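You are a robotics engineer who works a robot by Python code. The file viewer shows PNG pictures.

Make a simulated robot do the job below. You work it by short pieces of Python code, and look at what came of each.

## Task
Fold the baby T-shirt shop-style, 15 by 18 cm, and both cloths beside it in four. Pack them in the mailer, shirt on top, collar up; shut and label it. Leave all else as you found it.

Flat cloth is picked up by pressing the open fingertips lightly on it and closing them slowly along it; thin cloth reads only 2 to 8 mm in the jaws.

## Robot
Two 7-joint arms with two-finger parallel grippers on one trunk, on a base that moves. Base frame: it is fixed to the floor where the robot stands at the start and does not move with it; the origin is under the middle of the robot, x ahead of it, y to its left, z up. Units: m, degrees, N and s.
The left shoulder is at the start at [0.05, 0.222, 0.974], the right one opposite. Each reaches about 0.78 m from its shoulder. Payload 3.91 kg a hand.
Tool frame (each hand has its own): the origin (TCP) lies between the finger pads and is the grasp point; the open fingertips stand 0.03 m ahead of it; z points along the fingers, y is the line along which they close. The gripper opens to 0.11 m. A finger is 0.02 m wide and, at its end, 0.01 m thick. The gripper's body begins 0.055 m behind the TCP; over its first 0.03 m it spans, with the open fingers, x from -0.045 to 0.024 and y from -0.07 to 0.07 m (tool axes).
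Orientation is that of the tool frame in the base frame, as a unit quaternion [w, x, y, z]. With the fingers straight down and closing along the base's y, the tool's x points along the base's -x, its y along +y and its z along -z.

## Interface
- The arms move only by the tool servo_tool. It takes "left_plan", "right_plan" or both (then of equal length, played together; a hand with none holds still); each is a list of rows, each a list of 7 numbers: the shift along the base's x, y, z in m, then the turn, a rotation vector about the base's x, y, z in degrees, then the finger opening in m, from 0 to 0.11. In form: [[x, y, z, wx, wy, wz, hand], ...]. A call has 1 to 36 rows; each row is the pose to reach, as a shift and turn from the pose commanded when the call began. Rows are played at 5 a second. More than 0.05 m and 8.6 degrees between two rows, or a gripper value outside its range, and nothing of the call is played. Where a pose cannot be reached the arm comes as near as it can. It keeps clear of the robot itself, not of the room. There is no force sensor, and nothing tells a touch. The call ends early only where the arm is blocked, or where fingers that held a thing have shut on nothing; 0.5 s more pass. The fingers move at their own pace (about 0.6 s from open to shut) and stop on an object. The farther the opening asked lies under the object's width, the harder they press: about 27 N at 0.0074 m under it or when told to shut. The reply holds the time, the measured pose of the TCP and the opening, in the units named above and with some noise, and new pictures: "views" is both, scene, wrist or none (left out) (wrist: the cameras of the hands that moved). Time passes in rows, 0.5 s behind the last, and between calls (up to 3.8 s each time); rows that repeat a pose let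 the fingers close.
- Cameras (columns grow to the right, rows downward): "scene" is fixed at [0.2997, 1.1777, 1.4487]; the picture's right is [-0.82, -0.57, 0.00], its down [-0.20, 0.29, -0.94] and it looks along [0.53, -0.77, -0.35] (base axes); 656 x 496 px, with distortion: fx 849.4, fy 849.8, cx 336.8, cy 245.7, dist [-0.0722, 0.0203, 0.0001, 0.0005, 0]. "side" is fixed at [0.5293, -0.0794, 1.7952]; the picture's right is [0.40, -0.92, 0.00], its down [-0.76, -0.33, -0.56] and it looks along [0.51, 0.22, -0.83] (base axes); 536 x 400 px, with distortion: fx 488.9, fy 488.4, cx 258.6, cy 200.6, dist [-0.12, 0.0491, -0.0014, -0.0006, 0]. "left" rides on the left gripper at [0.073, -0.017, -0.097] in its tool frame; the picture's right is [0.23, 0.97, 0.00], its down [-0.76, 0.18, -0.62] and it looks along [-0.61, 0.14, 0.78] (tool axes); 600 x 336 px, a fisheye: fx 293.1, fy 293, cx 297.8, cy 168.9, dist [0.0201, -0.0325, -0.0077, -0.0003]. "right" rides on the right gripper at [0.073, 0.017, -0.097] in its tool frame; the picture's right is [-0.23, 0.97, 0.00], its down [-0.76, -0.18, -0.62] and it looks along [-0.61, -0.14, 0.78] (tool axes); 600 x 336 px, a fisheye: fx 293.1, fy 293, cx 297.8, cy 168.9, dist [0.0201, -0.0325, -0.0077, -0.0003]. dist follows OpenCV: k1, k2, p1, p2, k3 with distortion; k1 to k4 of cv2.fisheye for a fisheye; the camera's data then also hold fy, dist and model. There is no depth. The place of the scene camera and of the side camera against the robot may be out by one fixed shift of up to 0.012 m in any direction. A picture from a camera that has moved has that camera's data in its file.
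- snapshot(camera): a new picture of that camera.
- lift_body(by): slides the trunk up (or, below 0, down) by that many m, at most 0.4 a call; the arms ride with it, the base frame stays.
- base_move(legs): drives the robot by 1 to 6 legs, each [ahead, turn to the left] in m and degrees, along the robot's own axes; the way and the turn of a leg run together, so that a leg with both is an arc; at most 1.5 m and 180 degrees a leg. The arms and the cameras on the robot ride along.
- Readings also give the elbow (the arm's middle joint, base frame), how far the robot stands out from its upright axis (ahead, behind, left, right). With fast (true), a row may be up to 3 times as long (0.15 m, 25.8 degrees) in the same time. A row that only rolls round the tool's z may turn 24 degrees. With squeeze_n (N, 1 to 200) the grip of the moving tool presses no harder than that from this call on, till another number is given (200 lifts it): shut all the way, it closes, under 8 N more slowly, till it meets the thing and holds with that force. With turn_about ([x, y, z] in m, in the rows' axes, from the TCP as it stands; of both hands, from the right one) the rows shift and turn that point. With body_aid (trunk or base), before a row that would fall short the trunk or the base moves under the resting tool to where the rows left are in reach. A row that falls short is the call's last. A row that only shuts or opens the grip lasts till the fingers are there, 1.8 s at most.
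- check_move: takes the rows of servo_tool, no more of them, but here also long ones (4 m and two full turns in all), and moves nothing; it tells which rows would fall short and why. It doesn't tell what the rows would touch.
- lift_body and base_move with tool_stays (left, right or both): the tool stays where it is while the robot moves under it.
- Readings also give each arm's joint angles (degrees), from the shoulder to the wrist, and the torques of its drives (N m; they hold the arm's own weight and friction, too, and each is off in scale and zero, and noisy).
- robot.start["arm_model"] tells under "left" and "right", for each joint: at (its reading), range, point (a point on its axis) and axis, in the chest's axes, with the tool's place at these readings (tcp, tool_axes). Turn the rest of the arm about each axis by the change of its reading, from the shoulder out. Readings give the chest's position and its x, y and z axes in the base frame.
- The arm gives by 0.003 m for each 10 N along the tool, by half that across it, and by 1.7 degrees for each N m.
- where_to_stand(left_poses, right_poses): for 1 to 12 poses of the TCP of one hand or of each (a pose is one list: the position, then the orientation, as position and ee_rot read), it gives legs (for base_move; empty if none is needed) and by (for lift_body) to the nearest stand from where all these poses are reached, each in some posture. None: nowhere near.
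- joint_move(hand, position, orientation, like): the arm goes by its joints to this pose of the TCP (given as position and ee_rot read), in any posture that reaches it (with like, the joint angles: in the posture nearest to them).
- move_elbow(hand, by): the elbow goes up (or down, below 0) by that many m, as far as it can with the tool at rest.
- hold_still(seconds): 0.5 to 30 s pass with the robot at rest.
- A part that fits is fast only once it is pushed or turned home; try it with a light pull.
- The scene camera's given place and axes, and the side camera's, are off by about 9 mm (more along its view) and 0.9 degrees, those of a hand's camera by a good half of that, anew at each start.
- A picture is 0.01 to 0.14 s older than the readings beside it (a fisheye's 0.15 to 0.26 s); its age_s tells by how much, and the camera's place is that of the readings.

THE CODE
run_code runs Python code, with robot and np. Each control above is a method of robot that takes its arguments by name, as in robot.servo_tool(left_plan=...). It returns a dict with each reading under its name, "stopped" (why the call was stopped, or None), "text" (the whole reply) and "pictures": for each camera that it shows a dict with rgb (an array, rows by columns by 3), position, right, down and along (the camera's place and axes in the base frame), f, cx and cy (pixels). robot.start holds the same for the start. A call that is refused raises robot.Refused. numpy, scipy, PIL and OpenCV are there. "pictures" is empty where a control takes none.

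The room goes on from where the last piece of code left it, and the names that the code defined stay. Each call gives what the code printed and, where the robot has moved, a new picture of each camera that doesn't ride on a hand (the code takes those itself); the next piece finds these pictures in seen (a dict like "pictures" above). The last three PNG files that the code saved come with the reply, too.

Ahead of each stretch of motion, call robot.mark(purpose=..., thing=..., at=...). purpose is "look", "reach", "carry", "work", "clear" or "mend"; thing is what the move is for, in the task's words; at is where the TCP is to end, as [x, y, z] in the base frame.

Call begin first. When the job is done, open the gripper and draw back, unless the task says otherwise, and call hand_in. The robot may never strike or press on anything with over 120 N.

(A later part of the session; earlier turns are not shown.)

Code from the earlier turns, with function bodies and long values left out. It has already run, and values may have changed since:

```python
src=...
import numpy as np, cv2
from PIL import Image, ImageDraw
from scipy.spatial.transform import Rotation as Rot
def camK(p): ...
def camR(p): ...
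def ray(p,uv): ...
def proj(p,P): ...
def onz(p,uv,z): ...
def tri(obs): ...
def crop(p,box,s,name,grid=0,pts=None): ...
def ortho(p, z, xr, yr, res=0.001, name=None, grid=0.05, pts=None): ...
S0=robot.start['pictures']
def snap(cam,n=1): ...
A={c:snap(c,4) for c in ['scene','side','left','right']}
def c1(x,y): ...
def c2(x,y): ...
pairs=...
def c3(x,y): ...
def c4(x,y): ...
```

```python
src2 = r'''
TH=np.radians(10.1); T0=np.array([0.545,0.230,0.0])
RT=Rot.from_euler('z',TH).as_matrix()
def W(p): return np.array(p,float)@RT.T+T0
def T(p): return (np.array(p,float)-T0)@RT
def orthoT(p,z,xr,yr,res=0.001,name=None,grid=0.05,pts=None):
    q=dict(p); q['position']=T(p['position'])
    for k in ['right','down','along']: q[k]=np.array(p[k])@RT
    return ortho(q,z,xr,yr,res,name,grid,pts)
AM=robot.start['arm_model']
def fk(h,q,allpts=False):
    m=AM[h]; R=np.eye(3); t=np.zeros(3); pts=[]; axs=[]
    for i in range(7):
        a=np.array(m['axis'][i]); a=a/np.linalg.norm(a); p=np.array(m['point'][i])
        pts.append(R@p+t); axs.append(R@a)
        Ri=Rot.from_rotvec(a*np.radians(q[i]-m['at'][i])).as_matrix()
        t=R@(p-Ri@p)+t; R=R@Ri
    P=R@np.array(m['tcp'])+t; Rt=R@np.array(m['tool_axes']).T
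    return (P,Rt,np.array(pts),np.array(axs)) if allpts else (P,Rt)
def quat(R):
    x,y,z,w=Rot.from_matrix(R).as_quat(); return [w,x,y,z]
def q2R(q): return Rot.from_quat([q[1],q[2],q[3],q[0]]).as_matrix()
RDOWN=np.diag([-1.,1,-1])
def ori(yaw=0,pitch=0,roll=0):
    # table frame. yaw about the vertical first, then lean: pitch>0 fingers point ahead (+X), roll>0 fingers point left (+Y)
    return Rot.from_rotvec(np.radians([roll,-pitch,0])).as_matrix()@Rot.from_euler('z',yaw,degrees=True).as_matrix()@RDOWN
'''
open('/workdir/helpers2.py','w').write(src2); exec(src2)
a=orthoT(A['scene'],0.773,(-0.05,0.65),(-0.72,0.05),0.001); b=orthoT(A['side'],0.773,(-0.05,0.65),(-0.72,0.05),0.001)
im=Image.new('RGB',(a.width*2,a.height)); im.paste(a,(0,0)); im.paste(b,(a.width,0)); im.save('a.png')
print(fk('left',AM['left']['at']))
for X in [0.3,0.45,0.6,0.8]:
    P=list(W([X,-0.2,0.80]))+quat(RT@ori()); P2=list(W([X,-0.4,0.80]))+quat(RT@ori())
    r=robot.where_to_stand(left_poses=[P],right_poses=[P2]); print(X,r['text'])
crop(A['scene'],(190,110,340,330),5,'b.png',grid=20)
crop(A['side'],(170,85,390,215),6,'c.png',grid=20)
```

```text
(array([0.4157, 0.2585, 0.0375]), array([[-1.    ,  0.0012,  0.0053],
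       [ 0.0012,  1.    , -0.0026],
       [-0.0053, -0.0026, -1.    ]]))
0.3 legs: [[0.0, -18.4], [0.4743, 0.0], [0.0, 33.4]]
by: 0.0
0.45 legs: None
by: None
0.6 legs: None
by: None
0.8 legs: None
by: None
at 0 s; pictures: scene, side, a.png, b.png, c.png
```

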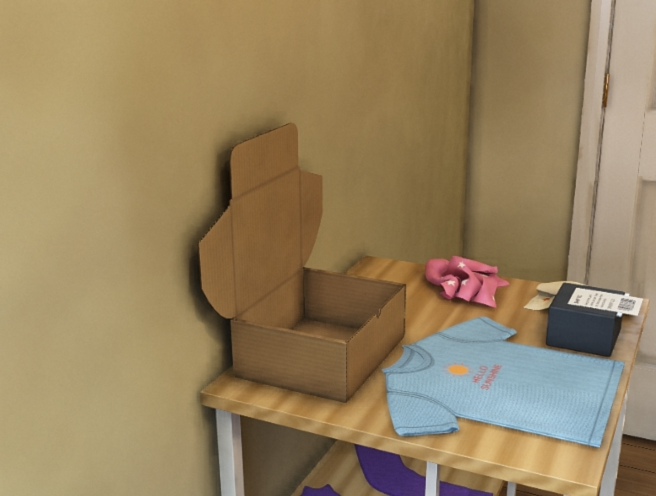

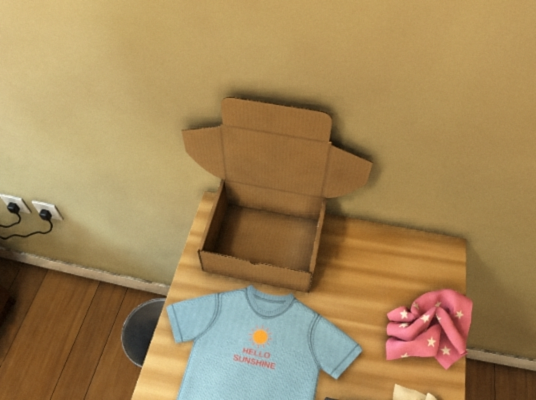

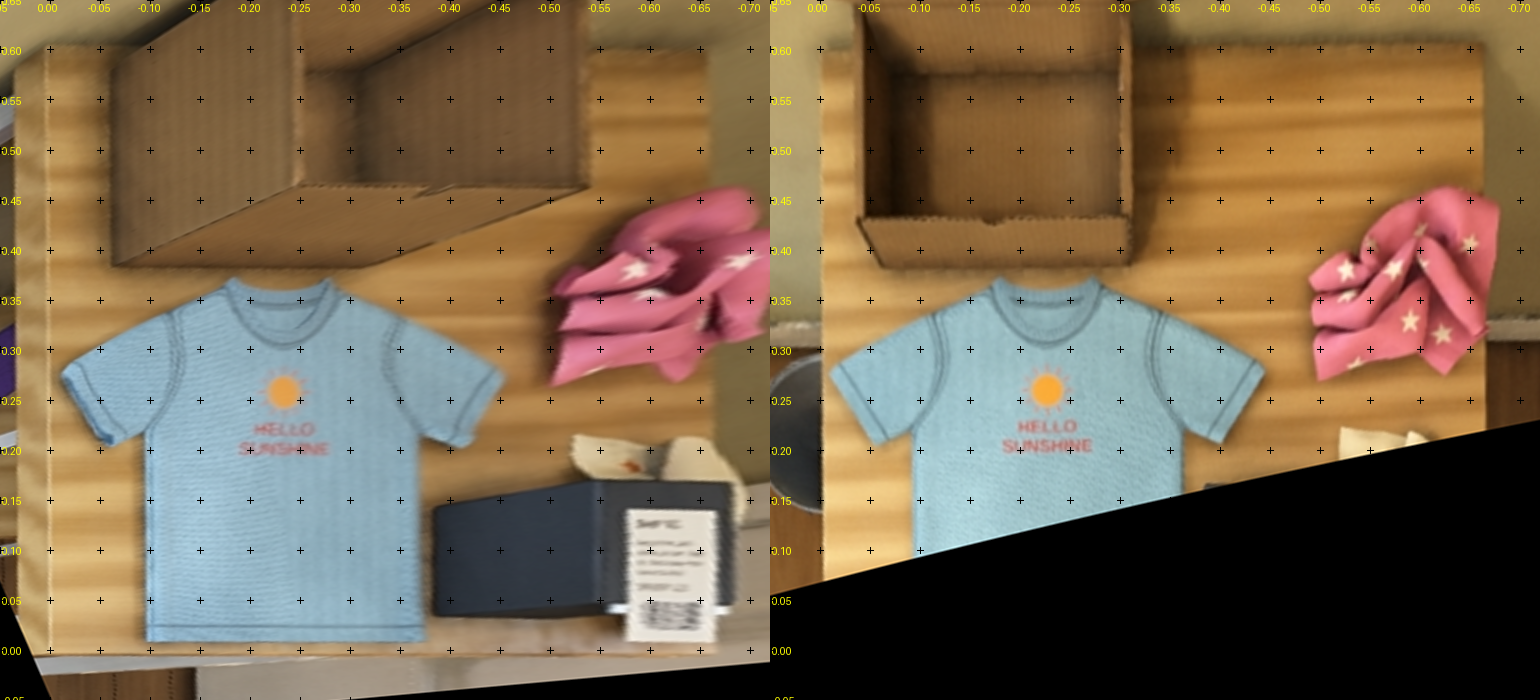

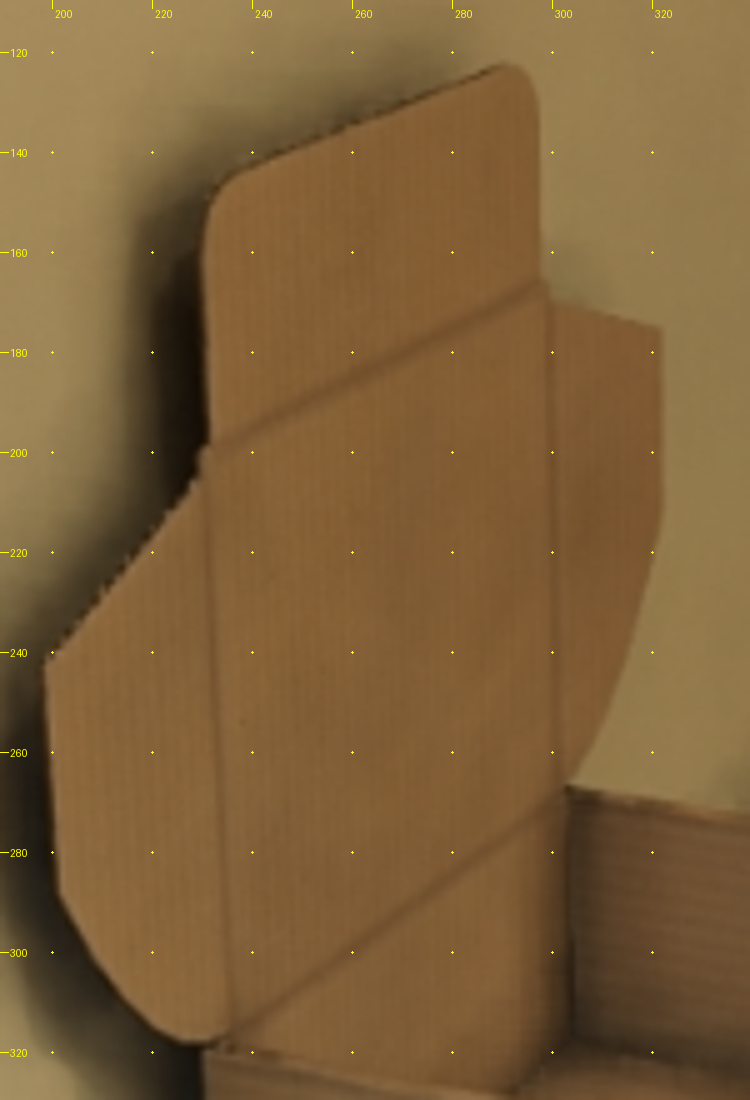

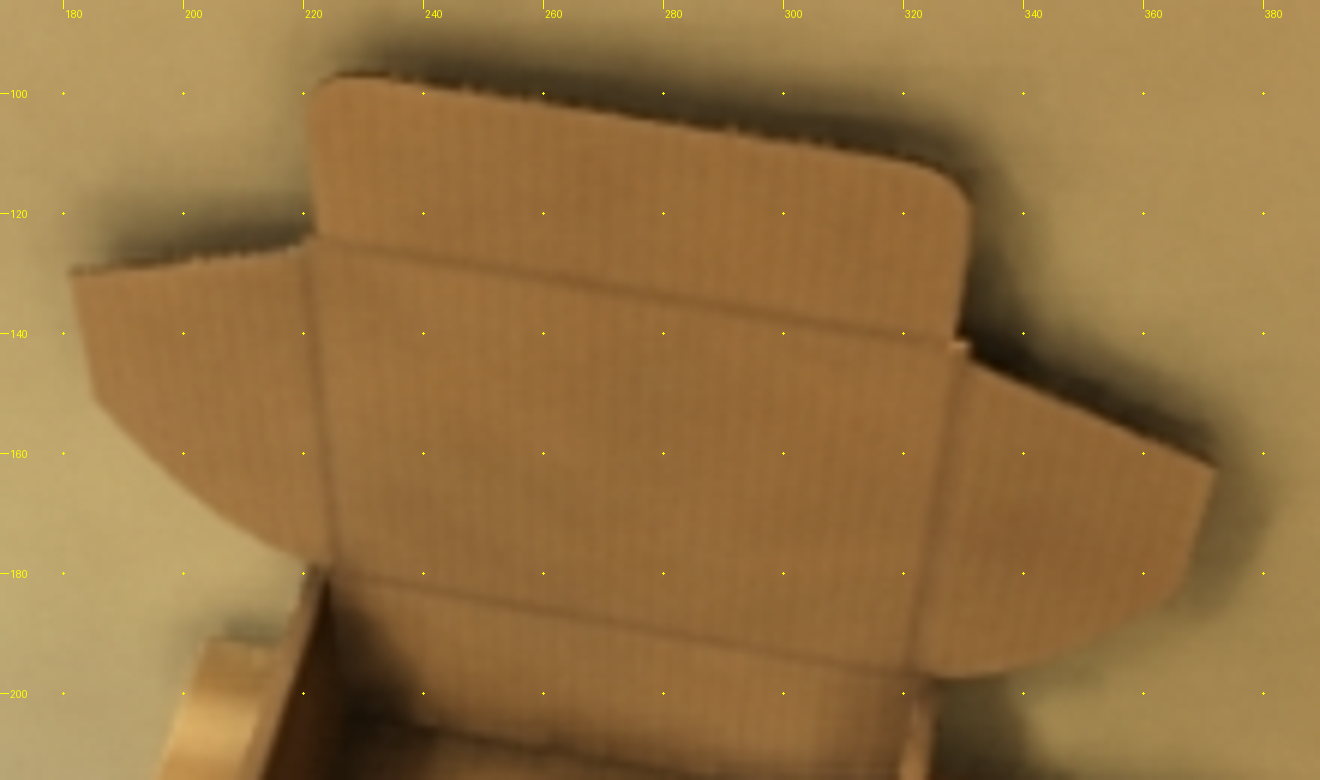

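```python
def c5(x,y): return (190+x/5-.5,110+y/5-.5)
def c6(x,y): return (170+x/6-.5,85+y/6-.5)
pr={'hingeL':(c5(234,1040),c6(333,570)),'hingeR':(c5(562,788),c6(917,675)),'lidTL':(c5(204,452),c6(308,238)),'lidTR':(c5(547,282),c6(962,344)),
'flapLT':(c5(43,663),c6(69,270)),'flapLB':(c5(59,892),c6(94,396)),'flapRT':(c5(663,328),c6(1218,465)),'flapRB':(c5(664,510),c6(1178,590)),
'tuckL':(c5(213,190),c6(318,85)),'tuckR':(c5(528,70),c6(955,183))}
for k,(a,b) in pr.items():
    X,e=tri([(A['scene'],a),(A['side'],b)]); print(k,T(X),e)
def stand_of(legs,x=0,y=0,h=0):
    for a,t in legs:
        if abs(t)>1e-6 and abs(a)>1e-6:
            r=a/np.radians(t); x+=r*(np.sin(np.radians(h+t))-np.sin(np.radians(h))); y-=r*(np.cos(np.radians(h+t))-np.cos(np.radians(h)))
        else: x+=a*np.cos(np.radians(h)); y+=a*np.sin(np.radians(h))
        h+=t
    return T([x,y,0])[:2],h-10.1
for X,Y in [(0.2,-0.3),(0.25,-0.3),(0.33,-0.3),(0.36,-0.3),(0.39,-0.3),(0.42,-0.3),(0.3,-0.15),(0.36,-0.15),(0.3,0.0),(0.36,0.0),(0.3,-0.6),(0.45,0.4),(0.45,-1.0)]:
    P=list(W([X,Y+0.1,0.80]))+quat(RT@ori()); P2=list(W([X,Y-0.1,0.80]))+quat(RT@ori())
    r=robot.where_to_stand(left_poses=[P],right_poses=[P2]); print(X,Y,r['legs'],r['by'], stand_of(r['legs']) if r['legs'] is not None else None)
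```

```text
hingeL [ 0.5759 -0.0689  0.8747] [0.0012 0.0012]
hingeR [ 0.576  -0.299   0.8777] [0.0005 0.0005]
lidTL [ 0.5765 -0.071   1.067 ] [0.0036 0.0036]
lidTR [ 0.5759 -0.2933  1.068 ] [0.0006 0.0006]
flapLT [0.577  0.0192 1.0289] [0.004 0.004]
flapLB [0.5771 0.019  0.9582] [0.0031 0.0031]
flapRT [ 0.5763 -0.385   1.029 ] [0.0005 0.0005]
flapRB [ 0.5757 -0.3842  0.9588] [0.0002 0.0002]
tuckL [ 0.5737 -0.0799  1.1449] [0.0052 0.0052]
tuckR [ 0.575  -0.2823  1.1435] [0.0021 0.0021]
0.2 -0.3 [[0.3, 0.0]] 0.0 (array([-0.2815, -0.1835]), -10.1)
0.25 -0.3 [[0.0, -11.3], [0.3824, 0.0], [0.0, 11.3]] 0.0 (array([-0.2209, -0.2704]), -10.1)
0.33 -0.3 [[0.0, -18.4], [0.4743, 0.0], [0.0, 33.4]] 0.0 (array([-0.1601, -0.3572]), 4.9)
0.36 -0.3 [[0.0, -18.4], [0.4743, 0.0], [0.0, 33.4]] 0.0 (array([-0.1601, -0.3572]), 4.9)
0.39 -0.3 [[0.0, -18.4], [0.4743, 0.0], [0.0, 33.4]] 0.0 (array([-0.1601, -0.3572]), 4.9)
0.42 -0.3 [[0.0, -18.4], [0.4743, 0.0], [0.0, 33.4]] 0.0 (array([-0.1601, -0.3572]), 4.9)
0.3 -0.15 [[0.0, -18.4], [0.4743, 0.0], [0.0, 48.4]] 0.0 (array([-0.1601, -0.3572]), 19.9)
0.36 -0.15 [[0.0, -18.4], [0.4743, 0.0], [0.0, 33.4]] 0.0 (array([-0.1601, -0.3572]), 4.9)
0.3 0.0 [[0.0, 49.4], [0.6915, 0.0], [0.0, -64.4]] 0.1 (array([-0.0418,  0.3071]), -25.10000000000001)
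0.36 0.0 [[0.0, 49.4], [0.6915, 0.0], [0.0, -64.4]] 0.0 (array([-0.0418,  0.3071]), -25.10000000000001)
0.3 -0.6 [[0.0, -18.4], [0.4743, 0.0], [0.0, 18.4]] 0.0 (array([-0.1601, -0.3572]), -10.1)
0.45 0.4 [[0.0, 56.3], [0.8112, 0.0], [0.0, -56.3]] 0.0 (array([-0.0154,  0.4546]), -10.1)
0.45 -1.0 [[0.0, -45.0], [1.0607, 0.0], [0.0, 45.0]] 0.0 (array([ 0.03  , -1.0008]), -10.1)
at 0 s; pictures: scene, side
```

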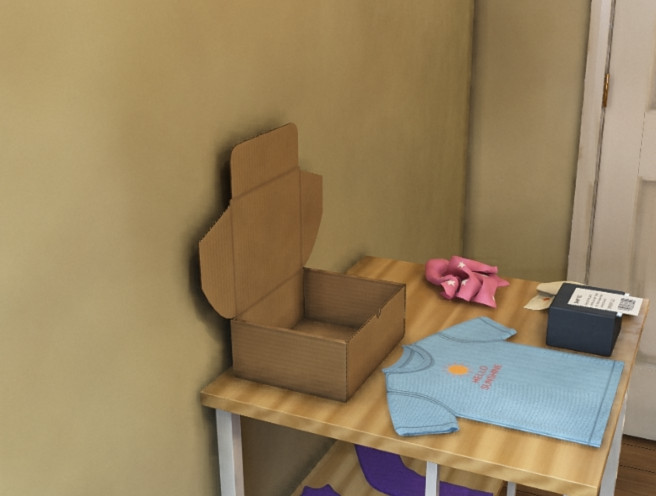

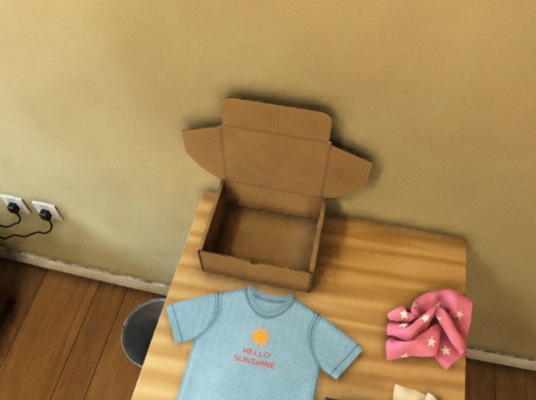

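```python
src3 = r'''
from scipy.interpolate import PchipInterpolator
from scipy.spatial.transform import Slerp
HANDS=['left','right']
def meas(r,h): return T(r[h+'_position']), RT.T@q2R(r[h+'_ee_rot'])
def rows_from(base,poses):
    p0,R0=base[:2]
    return [[float(v) for v in list(RT@(p-p0))+list(np.degrees(Rot.from_matrix(RT@R@R0.T@RT.T).as_rotvec()))+[min(0.11,max(0,g))]] for p,R,g in poses]
def sync(r,hands=HANDS):
    for h in hands:
        p,R=meas(r,h); CMD[h]=(p,R,CMD[h][2] if h in CMD else 0.11)
def tip(p,R): return np.array(p,float)-0.03*R[:,2]   # TCP for a fingertip place
def fill(start,wps):
    out=[start]
    for w in wps:
        w=list(w)+[None]*(3-len(w)); q=out[-1]
        out.append((q[0] if w[0] is None else np.array(w[0],float), q[1] if w[1] is None else w[1], q[2] if w[2] is None else w[2]))
    return out
def make(paths,v=0.18,w=36,gs=0.12,start=None,ease=True,minrows=1):
    # paths: {hand:[(pos,R,grip),...]} with equally many waypoints; v may be a list per segment
    start=start or CMD
    P={h:fill(start[h],paths[h]) for h in paths}; n=len(next(iter(P.values())))-1
    vs=list(v) if hasattr(v,'__len__') else [v]*n
    dt=np.zeros(n)
    for h in P:
        for i in range(n):
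            a,b=P[h][i],P[h][i+1]
            dt[i]=max(dt[i],np.linalg.norm(b[0]-a[0])/vs[i],np.degrees(Rot.from_matrix(b[1]@a[1].T).magnitude())/w,abs(b[2]-a[2])/gs,0.02)
    t=np.r_[0,np.cumsum(dt)]; N=max(minrows,int(np.ceil(t[-1]*5))+(1 if ease else 0))
    while True:
        if ease and N>=4:
            inc=np.ones(N); inc[0]=inc[-1]=0.5; s=np.cumsum(inc)/inc.sum()*t[-1]
        else: s=np.arange(1,N+1)/N*t[-1]
        s=np.minimum(s,t[-1]); out={}; ok=True
        for h in P:
            pos=np.array([q[0] for q in P[h]]); g=[q[2] for q in P[h]]
            pp=PchipInterpolator(t,pos)(s) if n>1 else pos[0]+np.outer(s/t[-1],pos[1]-pos[0])
            RR=Slerp(t,Rot.from_matrix([q[1] for q in P[h]]))(s).as_matrix(); gg=np.interp(s,t,g)
            out[h]=[(pp[i],RR[i],float(gg[i])) for i in range(N)]
            seq=[P[h][0]]+out[h]
            for a,b in zip(seq,seq[1:]):
                if np.linalg.norm(a[0]-b[0])>0.048 or np.degrees(Rot.from_matrix(b[1]@a[1].T).magnitude())>8.4: ok=False
        if ok: return out
        N+=1
def cat(*segs):
    out={}
    for s in segs:
        for h in s: out.setdefault(h,[]).extend(s[h])
    return out
def ends(seg): 
    d=dict(CMD); d.update({h:seg[h][-1] for h in seg}); return d
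LOG=[]
def show(r):
    for h in HANDS:
        p,R=meas(r,h); e=np.degrees(Rot.from_matrix(R@CMD[h][1].T).magnitude())
        print(h,'tcp',p,'tip',p+0.03*R[:,2],'err mm',((p-CMD[h][0])*1000).round(1),'%.1fdeg'%e,'grip',r[h+'_grip_width'],'q',r[h+'_joint angles'],'tau',r[h+'_joint torques'])
    print('t',r['t'],'stopped',r['stopped'],'chest',T(r['chest position']))
def play(seg,quiet=False,**kw):
    global LAST
    n=len(next(iter(seg.values()))); k=int(np.ceil(n/36)); m=int(np.ceil(n/k))
    for i in range(0,n,m):
        args={h+'_plan':rows_from(CMD[h],seg[h][i:i+m]) for h in seg}
        r=robot.servo_tool(**args,**kw); LAST=r
        for h in seg: CMD[h]=seg[h][i:i+m][-1]
        LOG.append((dict(CMD),{a:b for a,b in r.items() if a!='pictures'}))
        if r['stopped']:
            print('STOPPED',r['text']); show(r); sync(r,list(seg)); raise RuntimeError('stopped')
    if not quiet: show(r)
    return r
def check(seg,xf=None):
    n=len(next(iter(seg.values()))); idx=np.unique(np.linspace(0,n-1,min(n,36)).round().astype(int))
    f=xf or (lambda q:q)
    r=robot.check_move(**{h+'_plan':rows_from(CMD[h],[f(seg[h][i]) for i in idx]) for h in seg})
    return r
def mark(purpose,thing,at): robot.mark(purpose=purpose,thing=thing,at=[round(float(x),4) for x in W(at)])
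'''
open('/workdir/helpers3.py','w').write(src3); exec(src3)
CMD={}; sync(robot.start); LAST=robot.start
ZT=0.773
def emu(S,dz=0):
    Rs=Rot.from_euler('z',S[2],degrees=True).as_matrix()
    def f(q):
        pr=Rs.T@(q[0]-np.array([S[0],S[1],dz])); return (T(pr),RT.T@Rs.T@q[1],q[2])
    return f
def trial(S,dz,near,far,yn=0,yf=0,pf=15):
    f=emu(S,dz)
    def P(x,y,z,R): return (tip([x,y,ZT+z],R),R,0.04)
    seg={near:[P(0.03,-0.11,0.1,ori(yn)),P(0.025,-0.105,0,ori(yn)),P(0.025,-0.08,0.15,ori(yn)),P(0.025,-0.04,0.37,ori(yn)),P(0.025,-0.2,0.2,ori(yn)),P(0.025,-0.335,0.06,ori(yn)),P(0.025,-0.28,0.02,ori(yn))],
         far:[P(0.268,-0.05,0.1,ori(yf,pf)),P(0.268,-0.03,0,ori(yf,pf)),P(0.268,-0.03,0.2,ori(yf,pf)),P(0.268,-0.04,0.45,ori(yf,pf,20)),P(0.268,-0.2,0.28,ori(yf,pf,20)),P(0.268,-0.335,0.14,ori(yf,pf)),P(0.268,-0.2,0.02,ori(yf,pf))]}
    r=check(seg,f); print(S,dz,near,'near:',r['text'][:900]); return r
r=trial((-0.2,-0.30,20),0.12,'left','right'); print({k:v for k,v in r.items() if k not in('text','pictures')})
r=trial((-0.22,-0.28,0),0.12,'right','left',pf=0)
r=trial((-0.17,-0.32,20),0.12,'left','right')
```

```text
(-0.2, -0.3, 20) 0.12 left near: every row is in reach
{'stopped': None, 'every row is in reach': ''}
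(-0.22, -0.28, 0) 0.12 right near: left hand would fall short: row 5 (row 5: the arm would meet the other arm; short by 0.13 m and 0.0 degrees; another posture of the arm reaches the last pose; with body_aid the robot looks for a place from which the rows are in reach)
right hand would fall short: row 3, 4, 5 (row 3: joint 2 at its end (1 is at the shoulder); short by 0.019 m and 1.0 degrees; another posture of the arm reaches the last pose; with body_aid the robot looks for a place from which the rows are in reach)
(-0.17, -0.32, 20) 0.12 left near: left hand would fall short: row 6, 7 (row 6: the arm would meet the robot's body; short by 0.106 m and 0.0 degrees; another posture of the arm reaches the last pose; with body_aid the robot looks for a place from which the rows are in reach)
at 0 s; pictures: scene, side
```

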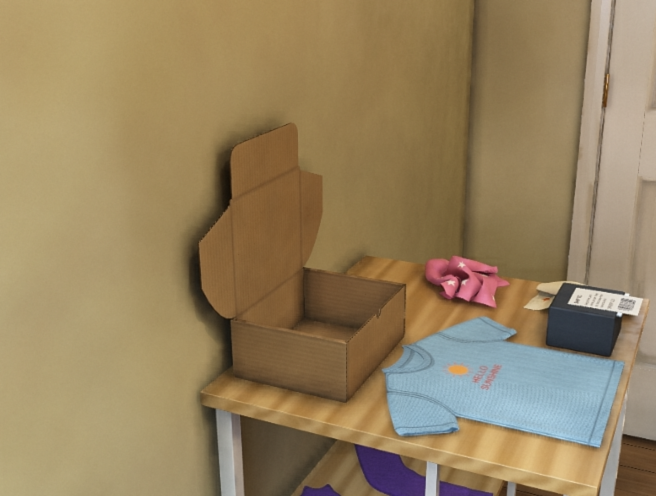

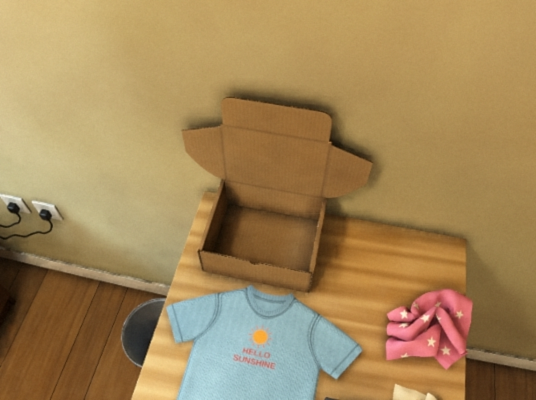

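```python
def PT(x,y,z,R,g=0.04): return (tip([x,y,ZT+z],R),R,g)
def trial2(S,dz,c=-0.265,pf=25,verbose=False):
    f=emu(S,dz); P=PT
    Ln=ori(0); Rf=ori(0,pf)
    L=[P(0.03,-0.11,0.1,Ln),P(0.025,-0.105,0,Ln),P(0.025,-0.04,0.37,Ln),P(0.025,-0.2,0.2,Ln),P(0.025,c-0.075,0.06,Ln),P(0.025,c-0.02,0.02,Ln),P(0.025,c+0.05,0.08,Ln),P(0.025,c+0.125,0,Ln),P(0.025,c+0.075,0.06,Ln),P(0.025,c+0.02,0.02,ori(0,0,15)),
       P(0.15,c+0.07,0.15,ori(-45)),P(0.34,c+0.055,0,ori(-90,0,-15)),P(0.19,c+0.055,0.15,ori(-90,0,-15)),P(0.03,c+0.055,0.02,ori(-90,0,-15))]
    R=[P(0.268,-0.05,0.1,Rf),P(0.268,-0.03,0,Rf),P(0.268,-0.04,0.45,ori(0,pf,20)),P(0.268,-0.2,0.28,ori(0,pf,20)),P(0.268,c-0.075,0.14,Rf),P(0.268,c+0.06,0.02,Rf),P(0.268,c+0.12,0.08,Rf),P(0.268,c+0.2,0,Rf),P(0.268,c+0.075,0.14,Rf),P(0.268,c-0.06,0.02,ori(0,pf,30)),
       P(0.3,c-0.06,0.12,ori(45)),P(0.34,c-0.055,0,ori(90,0,15)),P(0.19,c-0.055,0.15,ori(90,0,15)),P(0.03,c-0.055,0.02,ori(90,0,15))]
    r=check({'left':L,'right':R},f); print(S,dz,r['text'][:330].replace('\n',' | '))
for S in [(-0.2,-0.30,20),(-0.23,-0.29,20),(-0.23,-0.27,15),(-0.25,-0.27,20),(-0.22,-0.28,10),(-0.22,-0.31,25)]:
    for dz in [0.05,0.13]:
        try: trial2(S,dz)
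        except robot.Refused as e: print(e)
```

```text
(-0.2, -0.3, 20) 0.05 left hand would fall short: row 5, 6 (row 5: the arm would meet the robot's body; short by 0.023 m and 0.0 degrees; another posture of the arm reaches the last pose; with body_aid the robot looks for a place from which the rows are in reach) | right hand would fall short: row 3, 12, 13, 14 (row 3: the arm would meet the robot's bo
(-0.2, -0.3, 20) 0.13 right hand would fall short: row 12, 13, 14 (row 12: joint 7 at its end (1 is at the shoulder); short by 0.076 m and 29.0 degrees; no clear posture reaches the last pose from here; it does with the base -0.1 m ahead and 0.0 to the left; it does with the tool turned by [-6.0, 13.0, 3.0] degrees about the base axes; with body_aid 
(-0.23, -0.29, 20) 0.05 left hand would fall short: row 12 (row 12: joint 2 at its end (1 is at the shoulder); short by 0.022 m and 4.0 degrees; another posture of the arm reaches the last pose; with body_aid the robot looks for a place from which the rows are in reach) | right hand would fall short: row 3, 12, 13, 14 (row 3: the arm is stretched; short 
(-0.23, -0.29, 20) 0.13 left hand would fall short: row 12 (row 12: joint 2 at its end (1 is at the shoulder); short by 0.032 m and 6.0 degrees; another posture of the arm reaches the last pose; with body_aid the robot looks for a place from which the rows are in reach) | right hand would fall short: row 12, 13, 14 (row 12: joint 7 at its end (1 is at th
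(-0.23, -0.27, 15) 0.05 left hand would fall short: row 12 (row 12: joint 2 at its end (1 is at the shoulder); short by 0.004 m and 1.0 degrees; another posture of the arm reaches the last pose; with body_aid the robot looks for a place from which the rows are in reach) | right hand would fall short: row 3, 12, 13, 14 (row 3: the arm is stretched; short 
(-0.23, -0.27, 15) 0.13 left hand would fall short: row 12 (row 12: joint 2 at its end (1 is at the shoulder); short by 0.015 m and 3.0 degrees; another posture of the arm reaches the last pose; with body_aid the robot looks for a place from which the rows are in reach) | right hand would fall short: row 12, 13, 14 (row 12: joint 7 at its end (1 is at th
(-0.25, -0.27, 20) 0.05 left hand would fall short: row 12, 13 (row 12: joint 2 at its end (1 is at the shoulder); short by 0.052 m and 10.0 degrees; another posture of the arm reaches the last pose; with body_aid the robot looks for a place from which the rows are in reach) | right hand would fall short: row 3, 12, 13, 14 (row 3: the arm is stretched; s
(-0.25, -0.27, 20) 0.13 left hand would fall short: row 12, 13 (row 12: joint 2 at its end (1 is at the shoulder); short by 0.059 m and 11.0 degrees; another posture of the arm reaches the last pose; with body_aid the robot looks for a place from which the rows are in reach) | right hand would fall short: row 12, 13, 14 (row 12: joint 7 at its end (1 is 
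(-0.22, -0.28, 10) 0.05 right hand would fall short: row 3, 12, 13, 14 (row 3: the arm would meet the robot's body; short by 0.114 m and 5.0 degrees; the last pose is in reach with the trunk moved by 0.1 m; with body_aid the robot looks for a place from which the rows are in reach)
(-0.22, -0.28, 10) 0.13 right hand would fall short: row 2, 12, 13, 14 (row 2: joint 2 at its end (1 is at the shoulder); short by 0.026 m and 0.0 degrees; another posture of the arm reaches the last pose; with body_aid the robot looks for a place from which the rows are in reach)
(-0.22, -0.31, 25) 0.05 left hand would fall short: row 12 (row 12: joint 2 at its end (1 is at the shoulder); short by 0.031 m and 6.0 degrees; another posture of the arm reaches the last pose; with body_aid the robot looks for a place from which the rows are in reach) | right hand would fall short: row 3, 12, 13, 14 (row 3: the arm is stretched; short 
(-0.22, -0.31, 25) 0.13 left hand would fall short: row 12 (row 12: joint 2 at its end (1 is at the shoulder); short by 0.04 m and 8.0 degrees; another posture of the arm reaches the last pose; with body_aid the robot looks for a place from which the rows are in reach) | right hand would fall short: row 12, 13, 14 (row 12: joint 7 at its end (1 is at the
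at 0 s; pictures: scene, side
```

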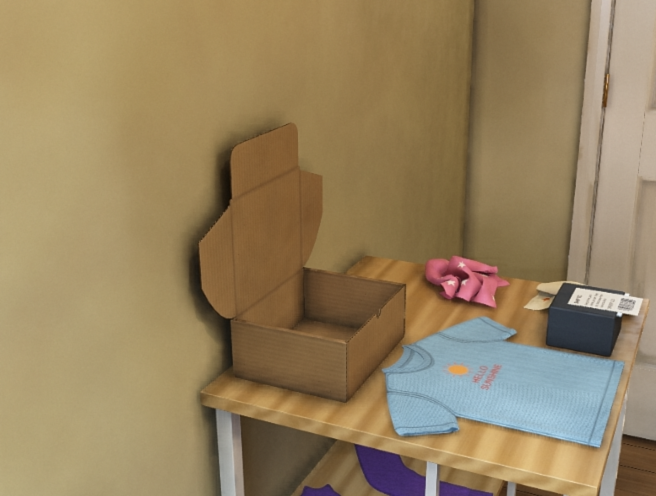

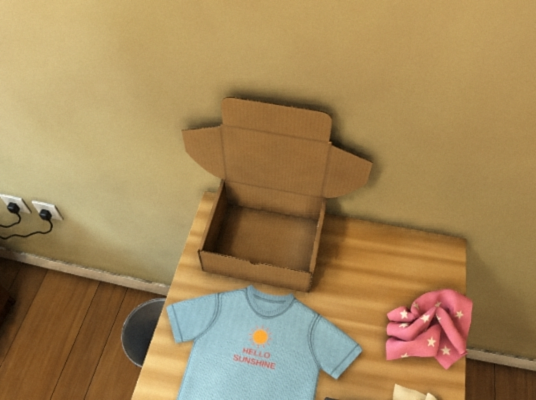

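```python
for nm,obs in {'legL':[(A['left'],(272,24)),(A['right'],(386.5,25))],'legR':[(A['left'],(131,34)),(A['right'],(243,80))],'shelfL':[(A['left'],(269,75)),(A['right'],(398,72))],'shelfR':[(A['left'],(138,77)),(A['right'],(264,121))]}.items():
    print(nm,T(tri(obs)[0]),[T(onz(p,u,0)) for p,u in obs])
seenS=set()
for Y in np.arange(-0.6,0.01,0.1):
  for X in [0.28,0.36,0.44]:
    for h in ['left','right']:
        P=list(W([X,Y,0.80]))+quat(RT@ori())
        r=robot.where_to_stand(**{h+'_poses':[P]})
        if r['legs'] is not None:
            s,hd=stand_of(r['legs']); seenS.add((round(s[0],3),round(s[1],3),round(hd,1)))
for s in sorted(seenS): print(s)
crop(A['left'],(100,0,320,130),5,'a.png',grid=20)
```

```text
legL [ 0.0033 -0.0382  0.0631] [array([ 0.0114, -0.0421,  0.    ]), array([ 0.0245, -0.0258,  0.    ])]
legR [ 0.0056 -0.589   0.069 ] [array([ 0.0198, -0.6315,  0.    ]), array([ 0.0238, -0.6118,  0.    ])]
shelfL [ 0.1983 -0.0455  0.0546] [array([ 0.2197, -0.0505,  0.    ]), array([ 0.2227, -0.0343,  0.    ])]
shelfR [ 0.2012 -0.6024  0.0476] [array([ 0.2181, -0.631 ,  0.    ]), array([ 0.2241, -0.6191,  0.    ])]
(np.float64(-0.303), np.float64(0.125), 19.9)
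(np.float64(-0.282), np.float64(-0.183), -10.1)
(np.float64(-0.282), np.float64(-0.183), 19.9)
(np.float64(-0.282), np.float64(-0.183), 49.9)
(np.float64(-0.247), np.float64(-0.418), -70.1)
(np.float64(-0.247), np.float64(-0.418), -40.1)
(np.float64(-0.247), np.float64(-0.418), -25.1)
(np.float64(-0.234), np.float64(-0.344), -70.1)
(np.float64(-0.234), np.float64(-0.344), -40.1)
(np.float64(-0.234), np.float64(-0.344), -10.1)
(np.float64(-0.221), np.float64(-0.27), -40.1)
(np.float64(-0.221), np.float64(-0.27), -10.1)
(np.float64(-0.221), np.float64(-0.27), 4.9)
(np.float64(-0.221), np.float64(-0.27), 19.9)
(np.float64(-0.221), np.float64(-0.27), 49.9)
(np.float64(-0.203), np.float64(0.259), -10.1)
(np.float64(-0.16), np.float64(-0.357), -40.1)
(np.float64(-0.16), np.float64(-0.357), -25.1)
(np.float64(-0.16), np.float64(-0.357), -10.1)
(np.float64(-0.16), np.float64(-0.357), 4.9)
(np.float64(-0.16), np.float64(-0.357), 19.9)
(np.float64(-0.044), np.float64(-0.987), -10.1)
(np.float64(-0.042), np.float64(0.307), -10.1)
(np.float64(-0.042), np.float64(0.307), 4.9)
(np.float64(-0.042), np.float64(0.307), 19.9)
at 0 s; pictures: scene, side, a.png
```

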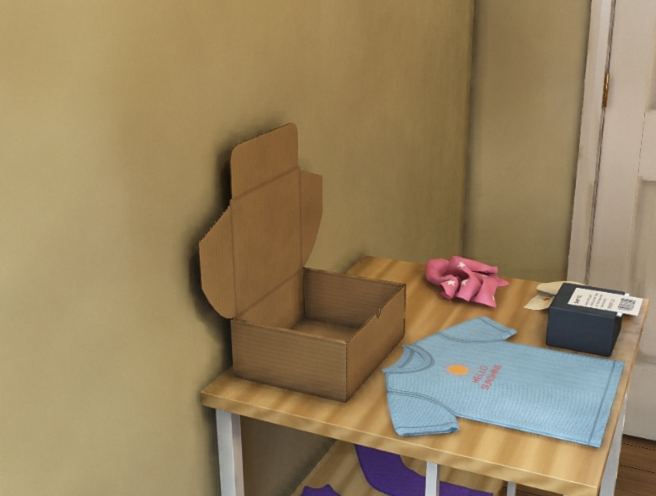

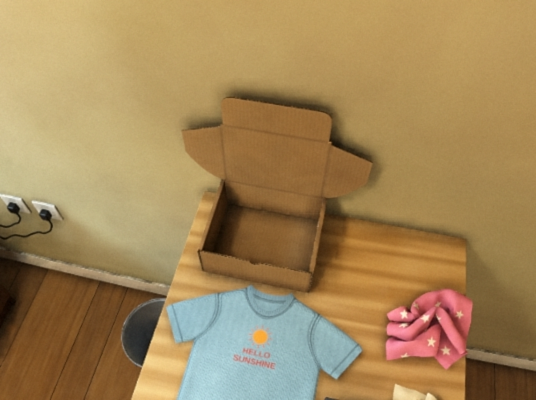

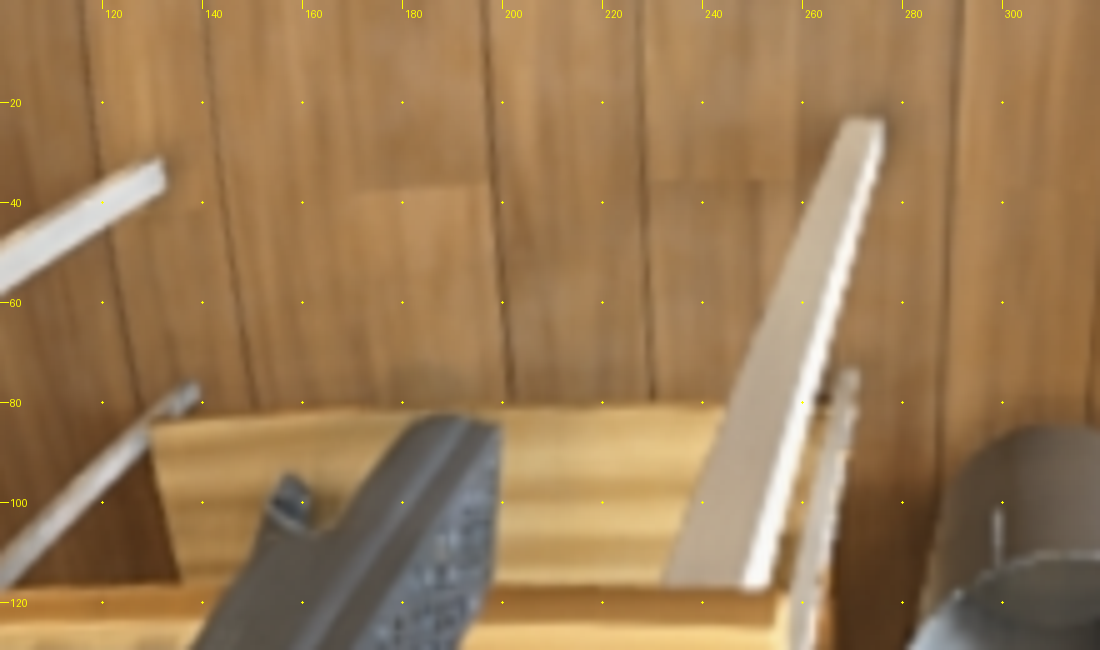

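```python
VIEWS=[]
def grab(tag,cams=('left','right'),n=2):
    d={}
    for c in cams:
        ps=[robot.snapshot(camera=c) for i in range(n+ (1 if c in HANDS else 0))][-n:]
        p=dict(ps[-1]['pictures'][c]); p['rgb']=np.mean([q['pictures'][c]['rgb'].astype(float) for q in ps],0).round().astype(np.uint8)
        p['tag']=tag; p['cam']=c; p['state']={a:b for a,b in ps[-1].items() if a not in('pictures','text')}
        d[c]=p; VIEWS.append(p)
    return d
for c in A: A[c].update(tag='start',cam=c,state={a:b for a,b in robot.start.items() if a not in('pictures','text','arm_model')}); VIEWS.append(A[c])
tgt=W([-0.212,-0.298,0]); ang=np.degrees(np.arctan2(tgt[1],tgt[0])); dist=np.hypot(*tgt[:2]); print(ang,dist)
mark('reach','baby T-shirt',[0.19,-0.24,1.12])
r=robot.lift_body(by=0.14); print(r['text'])
B1=grab('lifted')
r=robot.base_move(legs=[[0,float(ang)],[float(dist),0]]); print(r['text'])
B2=grab('arrive',('left','right','side','scene'))
print(B2['left']['state'])
def two(d,name,s=2,keys=('left','right')):
    ims=[Image.fromarray(d[k]['rgb']) for k in keys if k in d]; ims=[i.resize((int(i.width*s),int(i.height*s)),Image.BICUBIC) for i in ims]
    o=Image.new('RGB',(max(i.width for i in ims),sum(i.height for i in ims))); y=0
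    for i in ims: o.paste(i,(0,y)); y+=i.height
    o.save(name)
two(B1,'a.png'); two(B2,'b.png')
```

```text
-14.510396976165307 0.4013466906569931
t: 2.3
left_position: [0.4159, 0.2587, 1.1503]
left_ee_rot: [0.002, 0.001, 1.0, -0.001]
left_grip_width: 0.11
left_joint angles: [144.1, 46.3, -121.8, 93.2, 125.2, -98.8, 39.3]
left_joint torques: [7.04, -4.8, 2.49, -3.26, 0.31, -0.12, -0.15]
left_elbow: [0.186, 0.426, 1.284]
right_position: [0.3951, -0.0831, 1.1185]
right_ee_rot: [0.0, 0.0, 1.0, 0.0]
right_grip_width: 0.11
right_joint angles: [123.1, 27.8, -94.6, 96.4, -59.6, 97.5, -110.5]
right_joint torques: [6.74, 0.71, 3.14, -1.65, -0.13, 0.12, -0.04]
right_elbow: [0.279, -0.343, 1.261]
trunk travel left (down, up): [-0.356, 0.127]
robot x, y, heading: [-0.0019, -0.0026, 0.2]
stands out: [0.46, 0.29, 0.5, 0.4]
chest position: [0.0001, 0.0, 1.1133]
chest axes: [[1.0, 0.0, -0.0001], [0.0, 1.0, 0.0], [0.0001, 0.0, 1.0]]
t: 5.9
left_position: [0.8585, 0.0446, 1.1507]
left_ee_rot: [0.003, 0.127, 0.992, -0.001]
left_grip_width: 0.11
left_joint angles: [144.2, 46.4, -121.7, 93.3, 125.2, -98.8, 39.4]
left_joint torques: [6.9, -3.49, 2.14, -3.16, 0.25, -0.02, -0.06]
left_elbow: [0.678, 0.264, 1.284]
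right_position: [0.7531, -0.2807, 1.1192]
right_ee_rot: [0.0, 0.126, 0.992, 0.0]
right_grip_width: 0.11
right_joint angles: [123.2, 27.7, -94.6, 96.4, -59.6, 97.6, -110.5]
right_joint torques: [6.66, 1.24, 3.05, -1.81, -0.21, 0.08, -0.07]
right_elbow: [0.576, -0.503, 1.261]
trunk travel left (down, up): [-0.355, 0.127]
robot x, y, heading: [0.3906, -0.1023, -14.3]
stands out: [0.46, 0.29, 0.5, 0.4]
chest position: [0.3917, -0.1014, 1.1133]
chest axes: [[0.9681, -0.2505, -0.0002], [0.2505, 0.9681, 0.0], [0.0002, 0.0, 1.0]]
{'stopped': None, 'taken': ''}
at 6 s; pictures: scene, side, a.png, b.png
```

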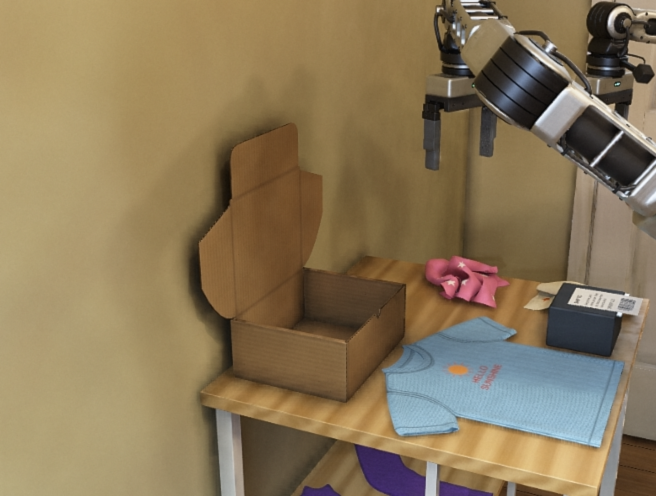

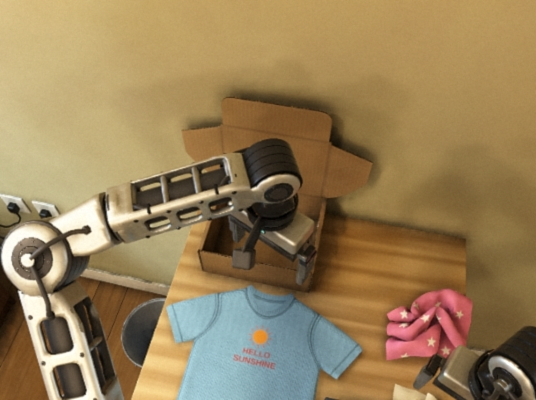

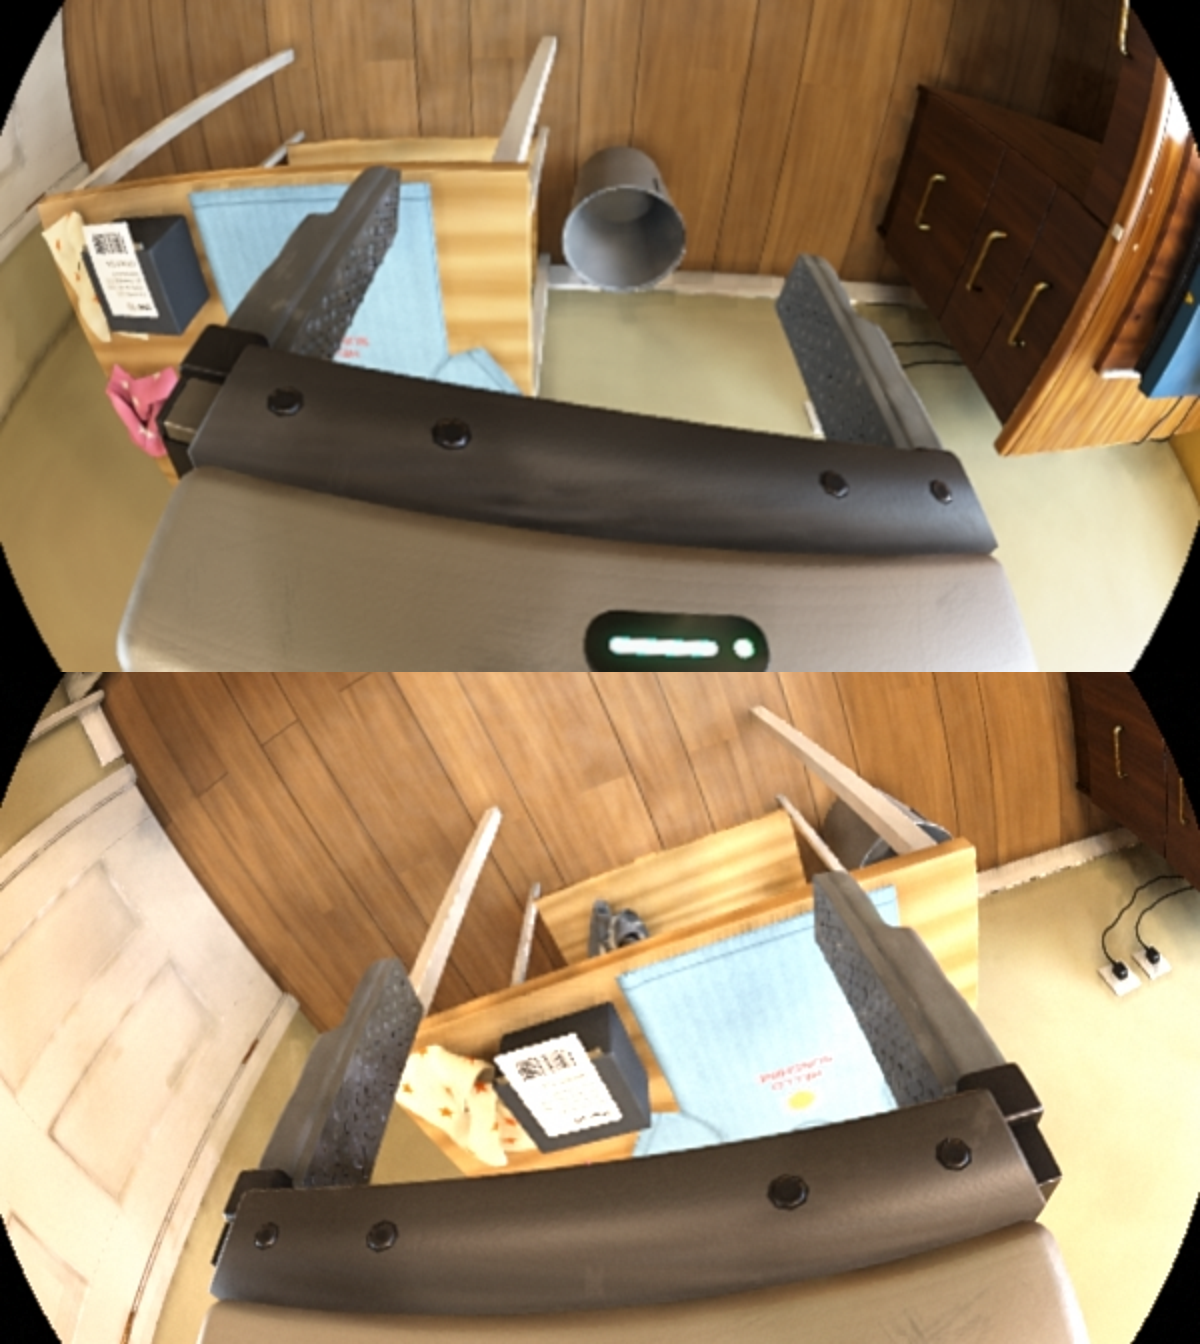

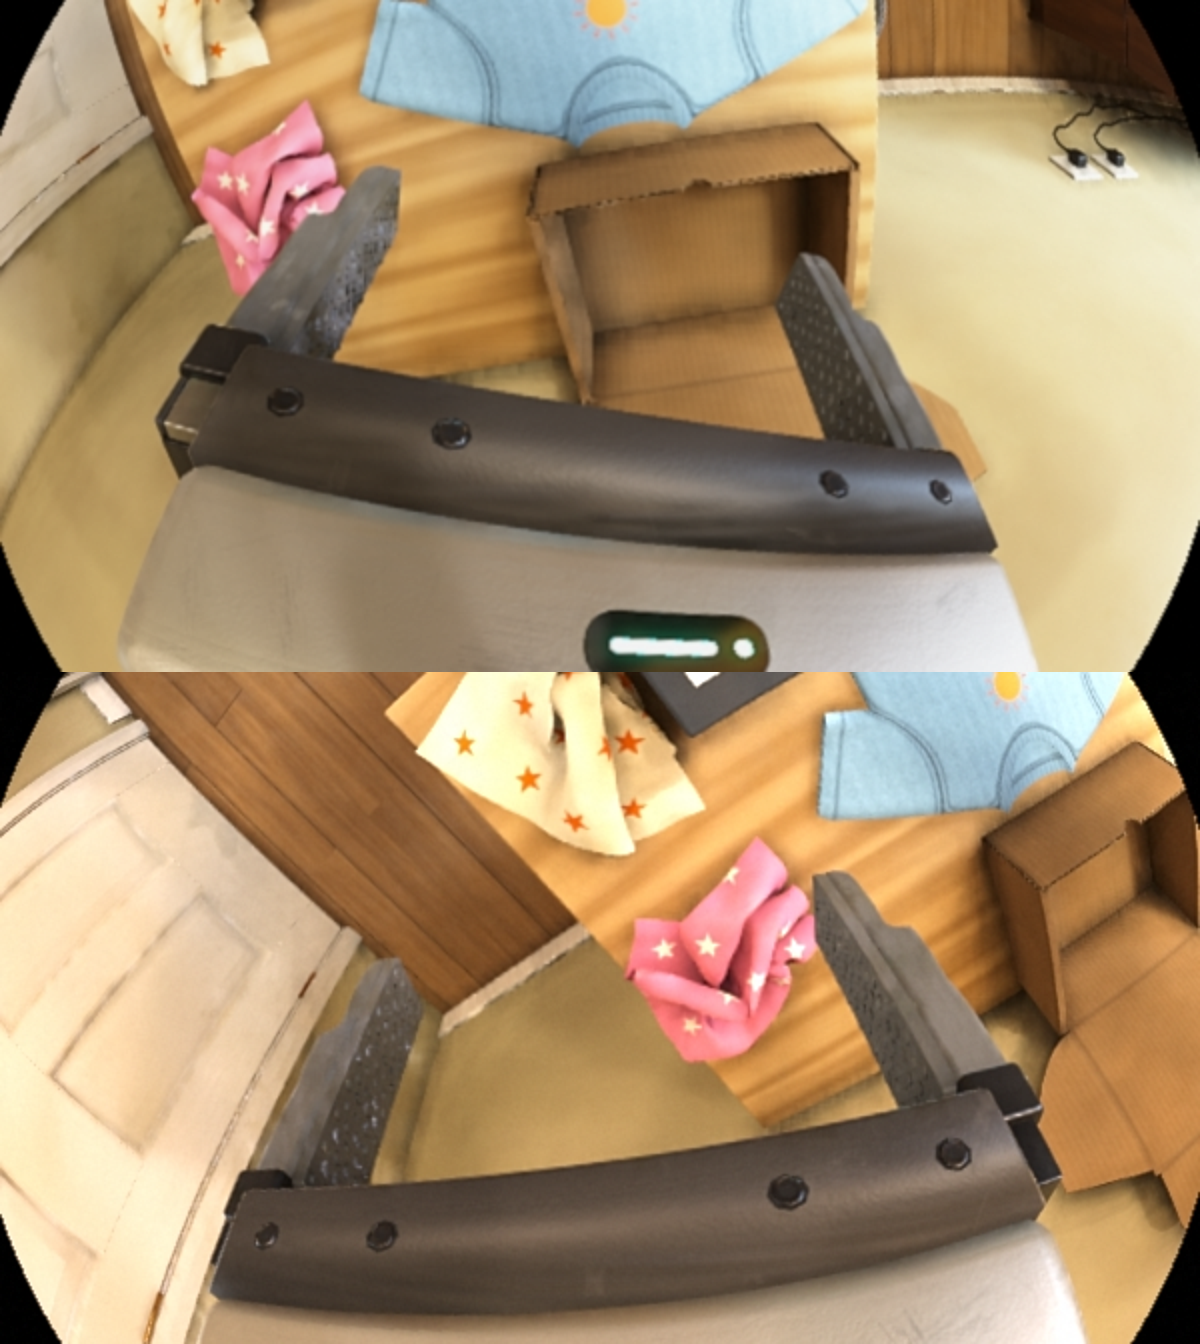

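```python
print({k:v for k,v in robot.snapshot(camera='left').items() if k!='pictures'})
B1['left']['state']=B1['right']['state']=None
r=robot.base_move(legs=[[0,44.6]]); print(r['text']); sync(r); LAST=r
B3=grab('turned',('left','right','side','scene'))
two(B3,'a.png')
```

```text
{'stopped': None, 'text': 'taken', 'taken': ''}
t: 8.5
left_position: [0.6234, 0.3292, 1.1503]
left_ee_rot: [0.003, -0.257, 0.966, 0.0]
left_grip_width: 0.11
left_joint angles: [144.0, 46.3, -121.6, 93.3, 125.1, -98.8, 39.5]
left_joint torques: [6.52, -4.28, 2.14, -3.0, 0.24, -0.06, -0.1]
left_elbow: [0.341, 0.361, 1.284]
right_position: [0.7752, 0.0236, 1.1192]
right_ee_rot: [0.0, -0.259, 0.966, 0.0]
right_grip_width: 0.11
right_joint angles: [123.1, 27.7, -94.5, 96.4, -59.6, 97.6, -110.5]
right_joint torques: [6.14, 1.25, 2.64, -1.35, -0.27, 0.04, -0.06]
right_elbow: [0.805, -0.259, 1.261]
trunk travel left (down, up): [-0.355, 0.127]
robot x, y, heading: [0.3901, -0.1018, 29.9]
stands out: [0.46, 0.29, 0.5, 0.4]
chest position: [0.3918, -0.1015, 1.1133]
chest axes: [[0.8666, 0.499, -0.0001], [-0.499, 0.8666, 0.0002], [0.0002, -0.0001, 1.0]]
at 8 s; pictures: scene, side, a.png
```

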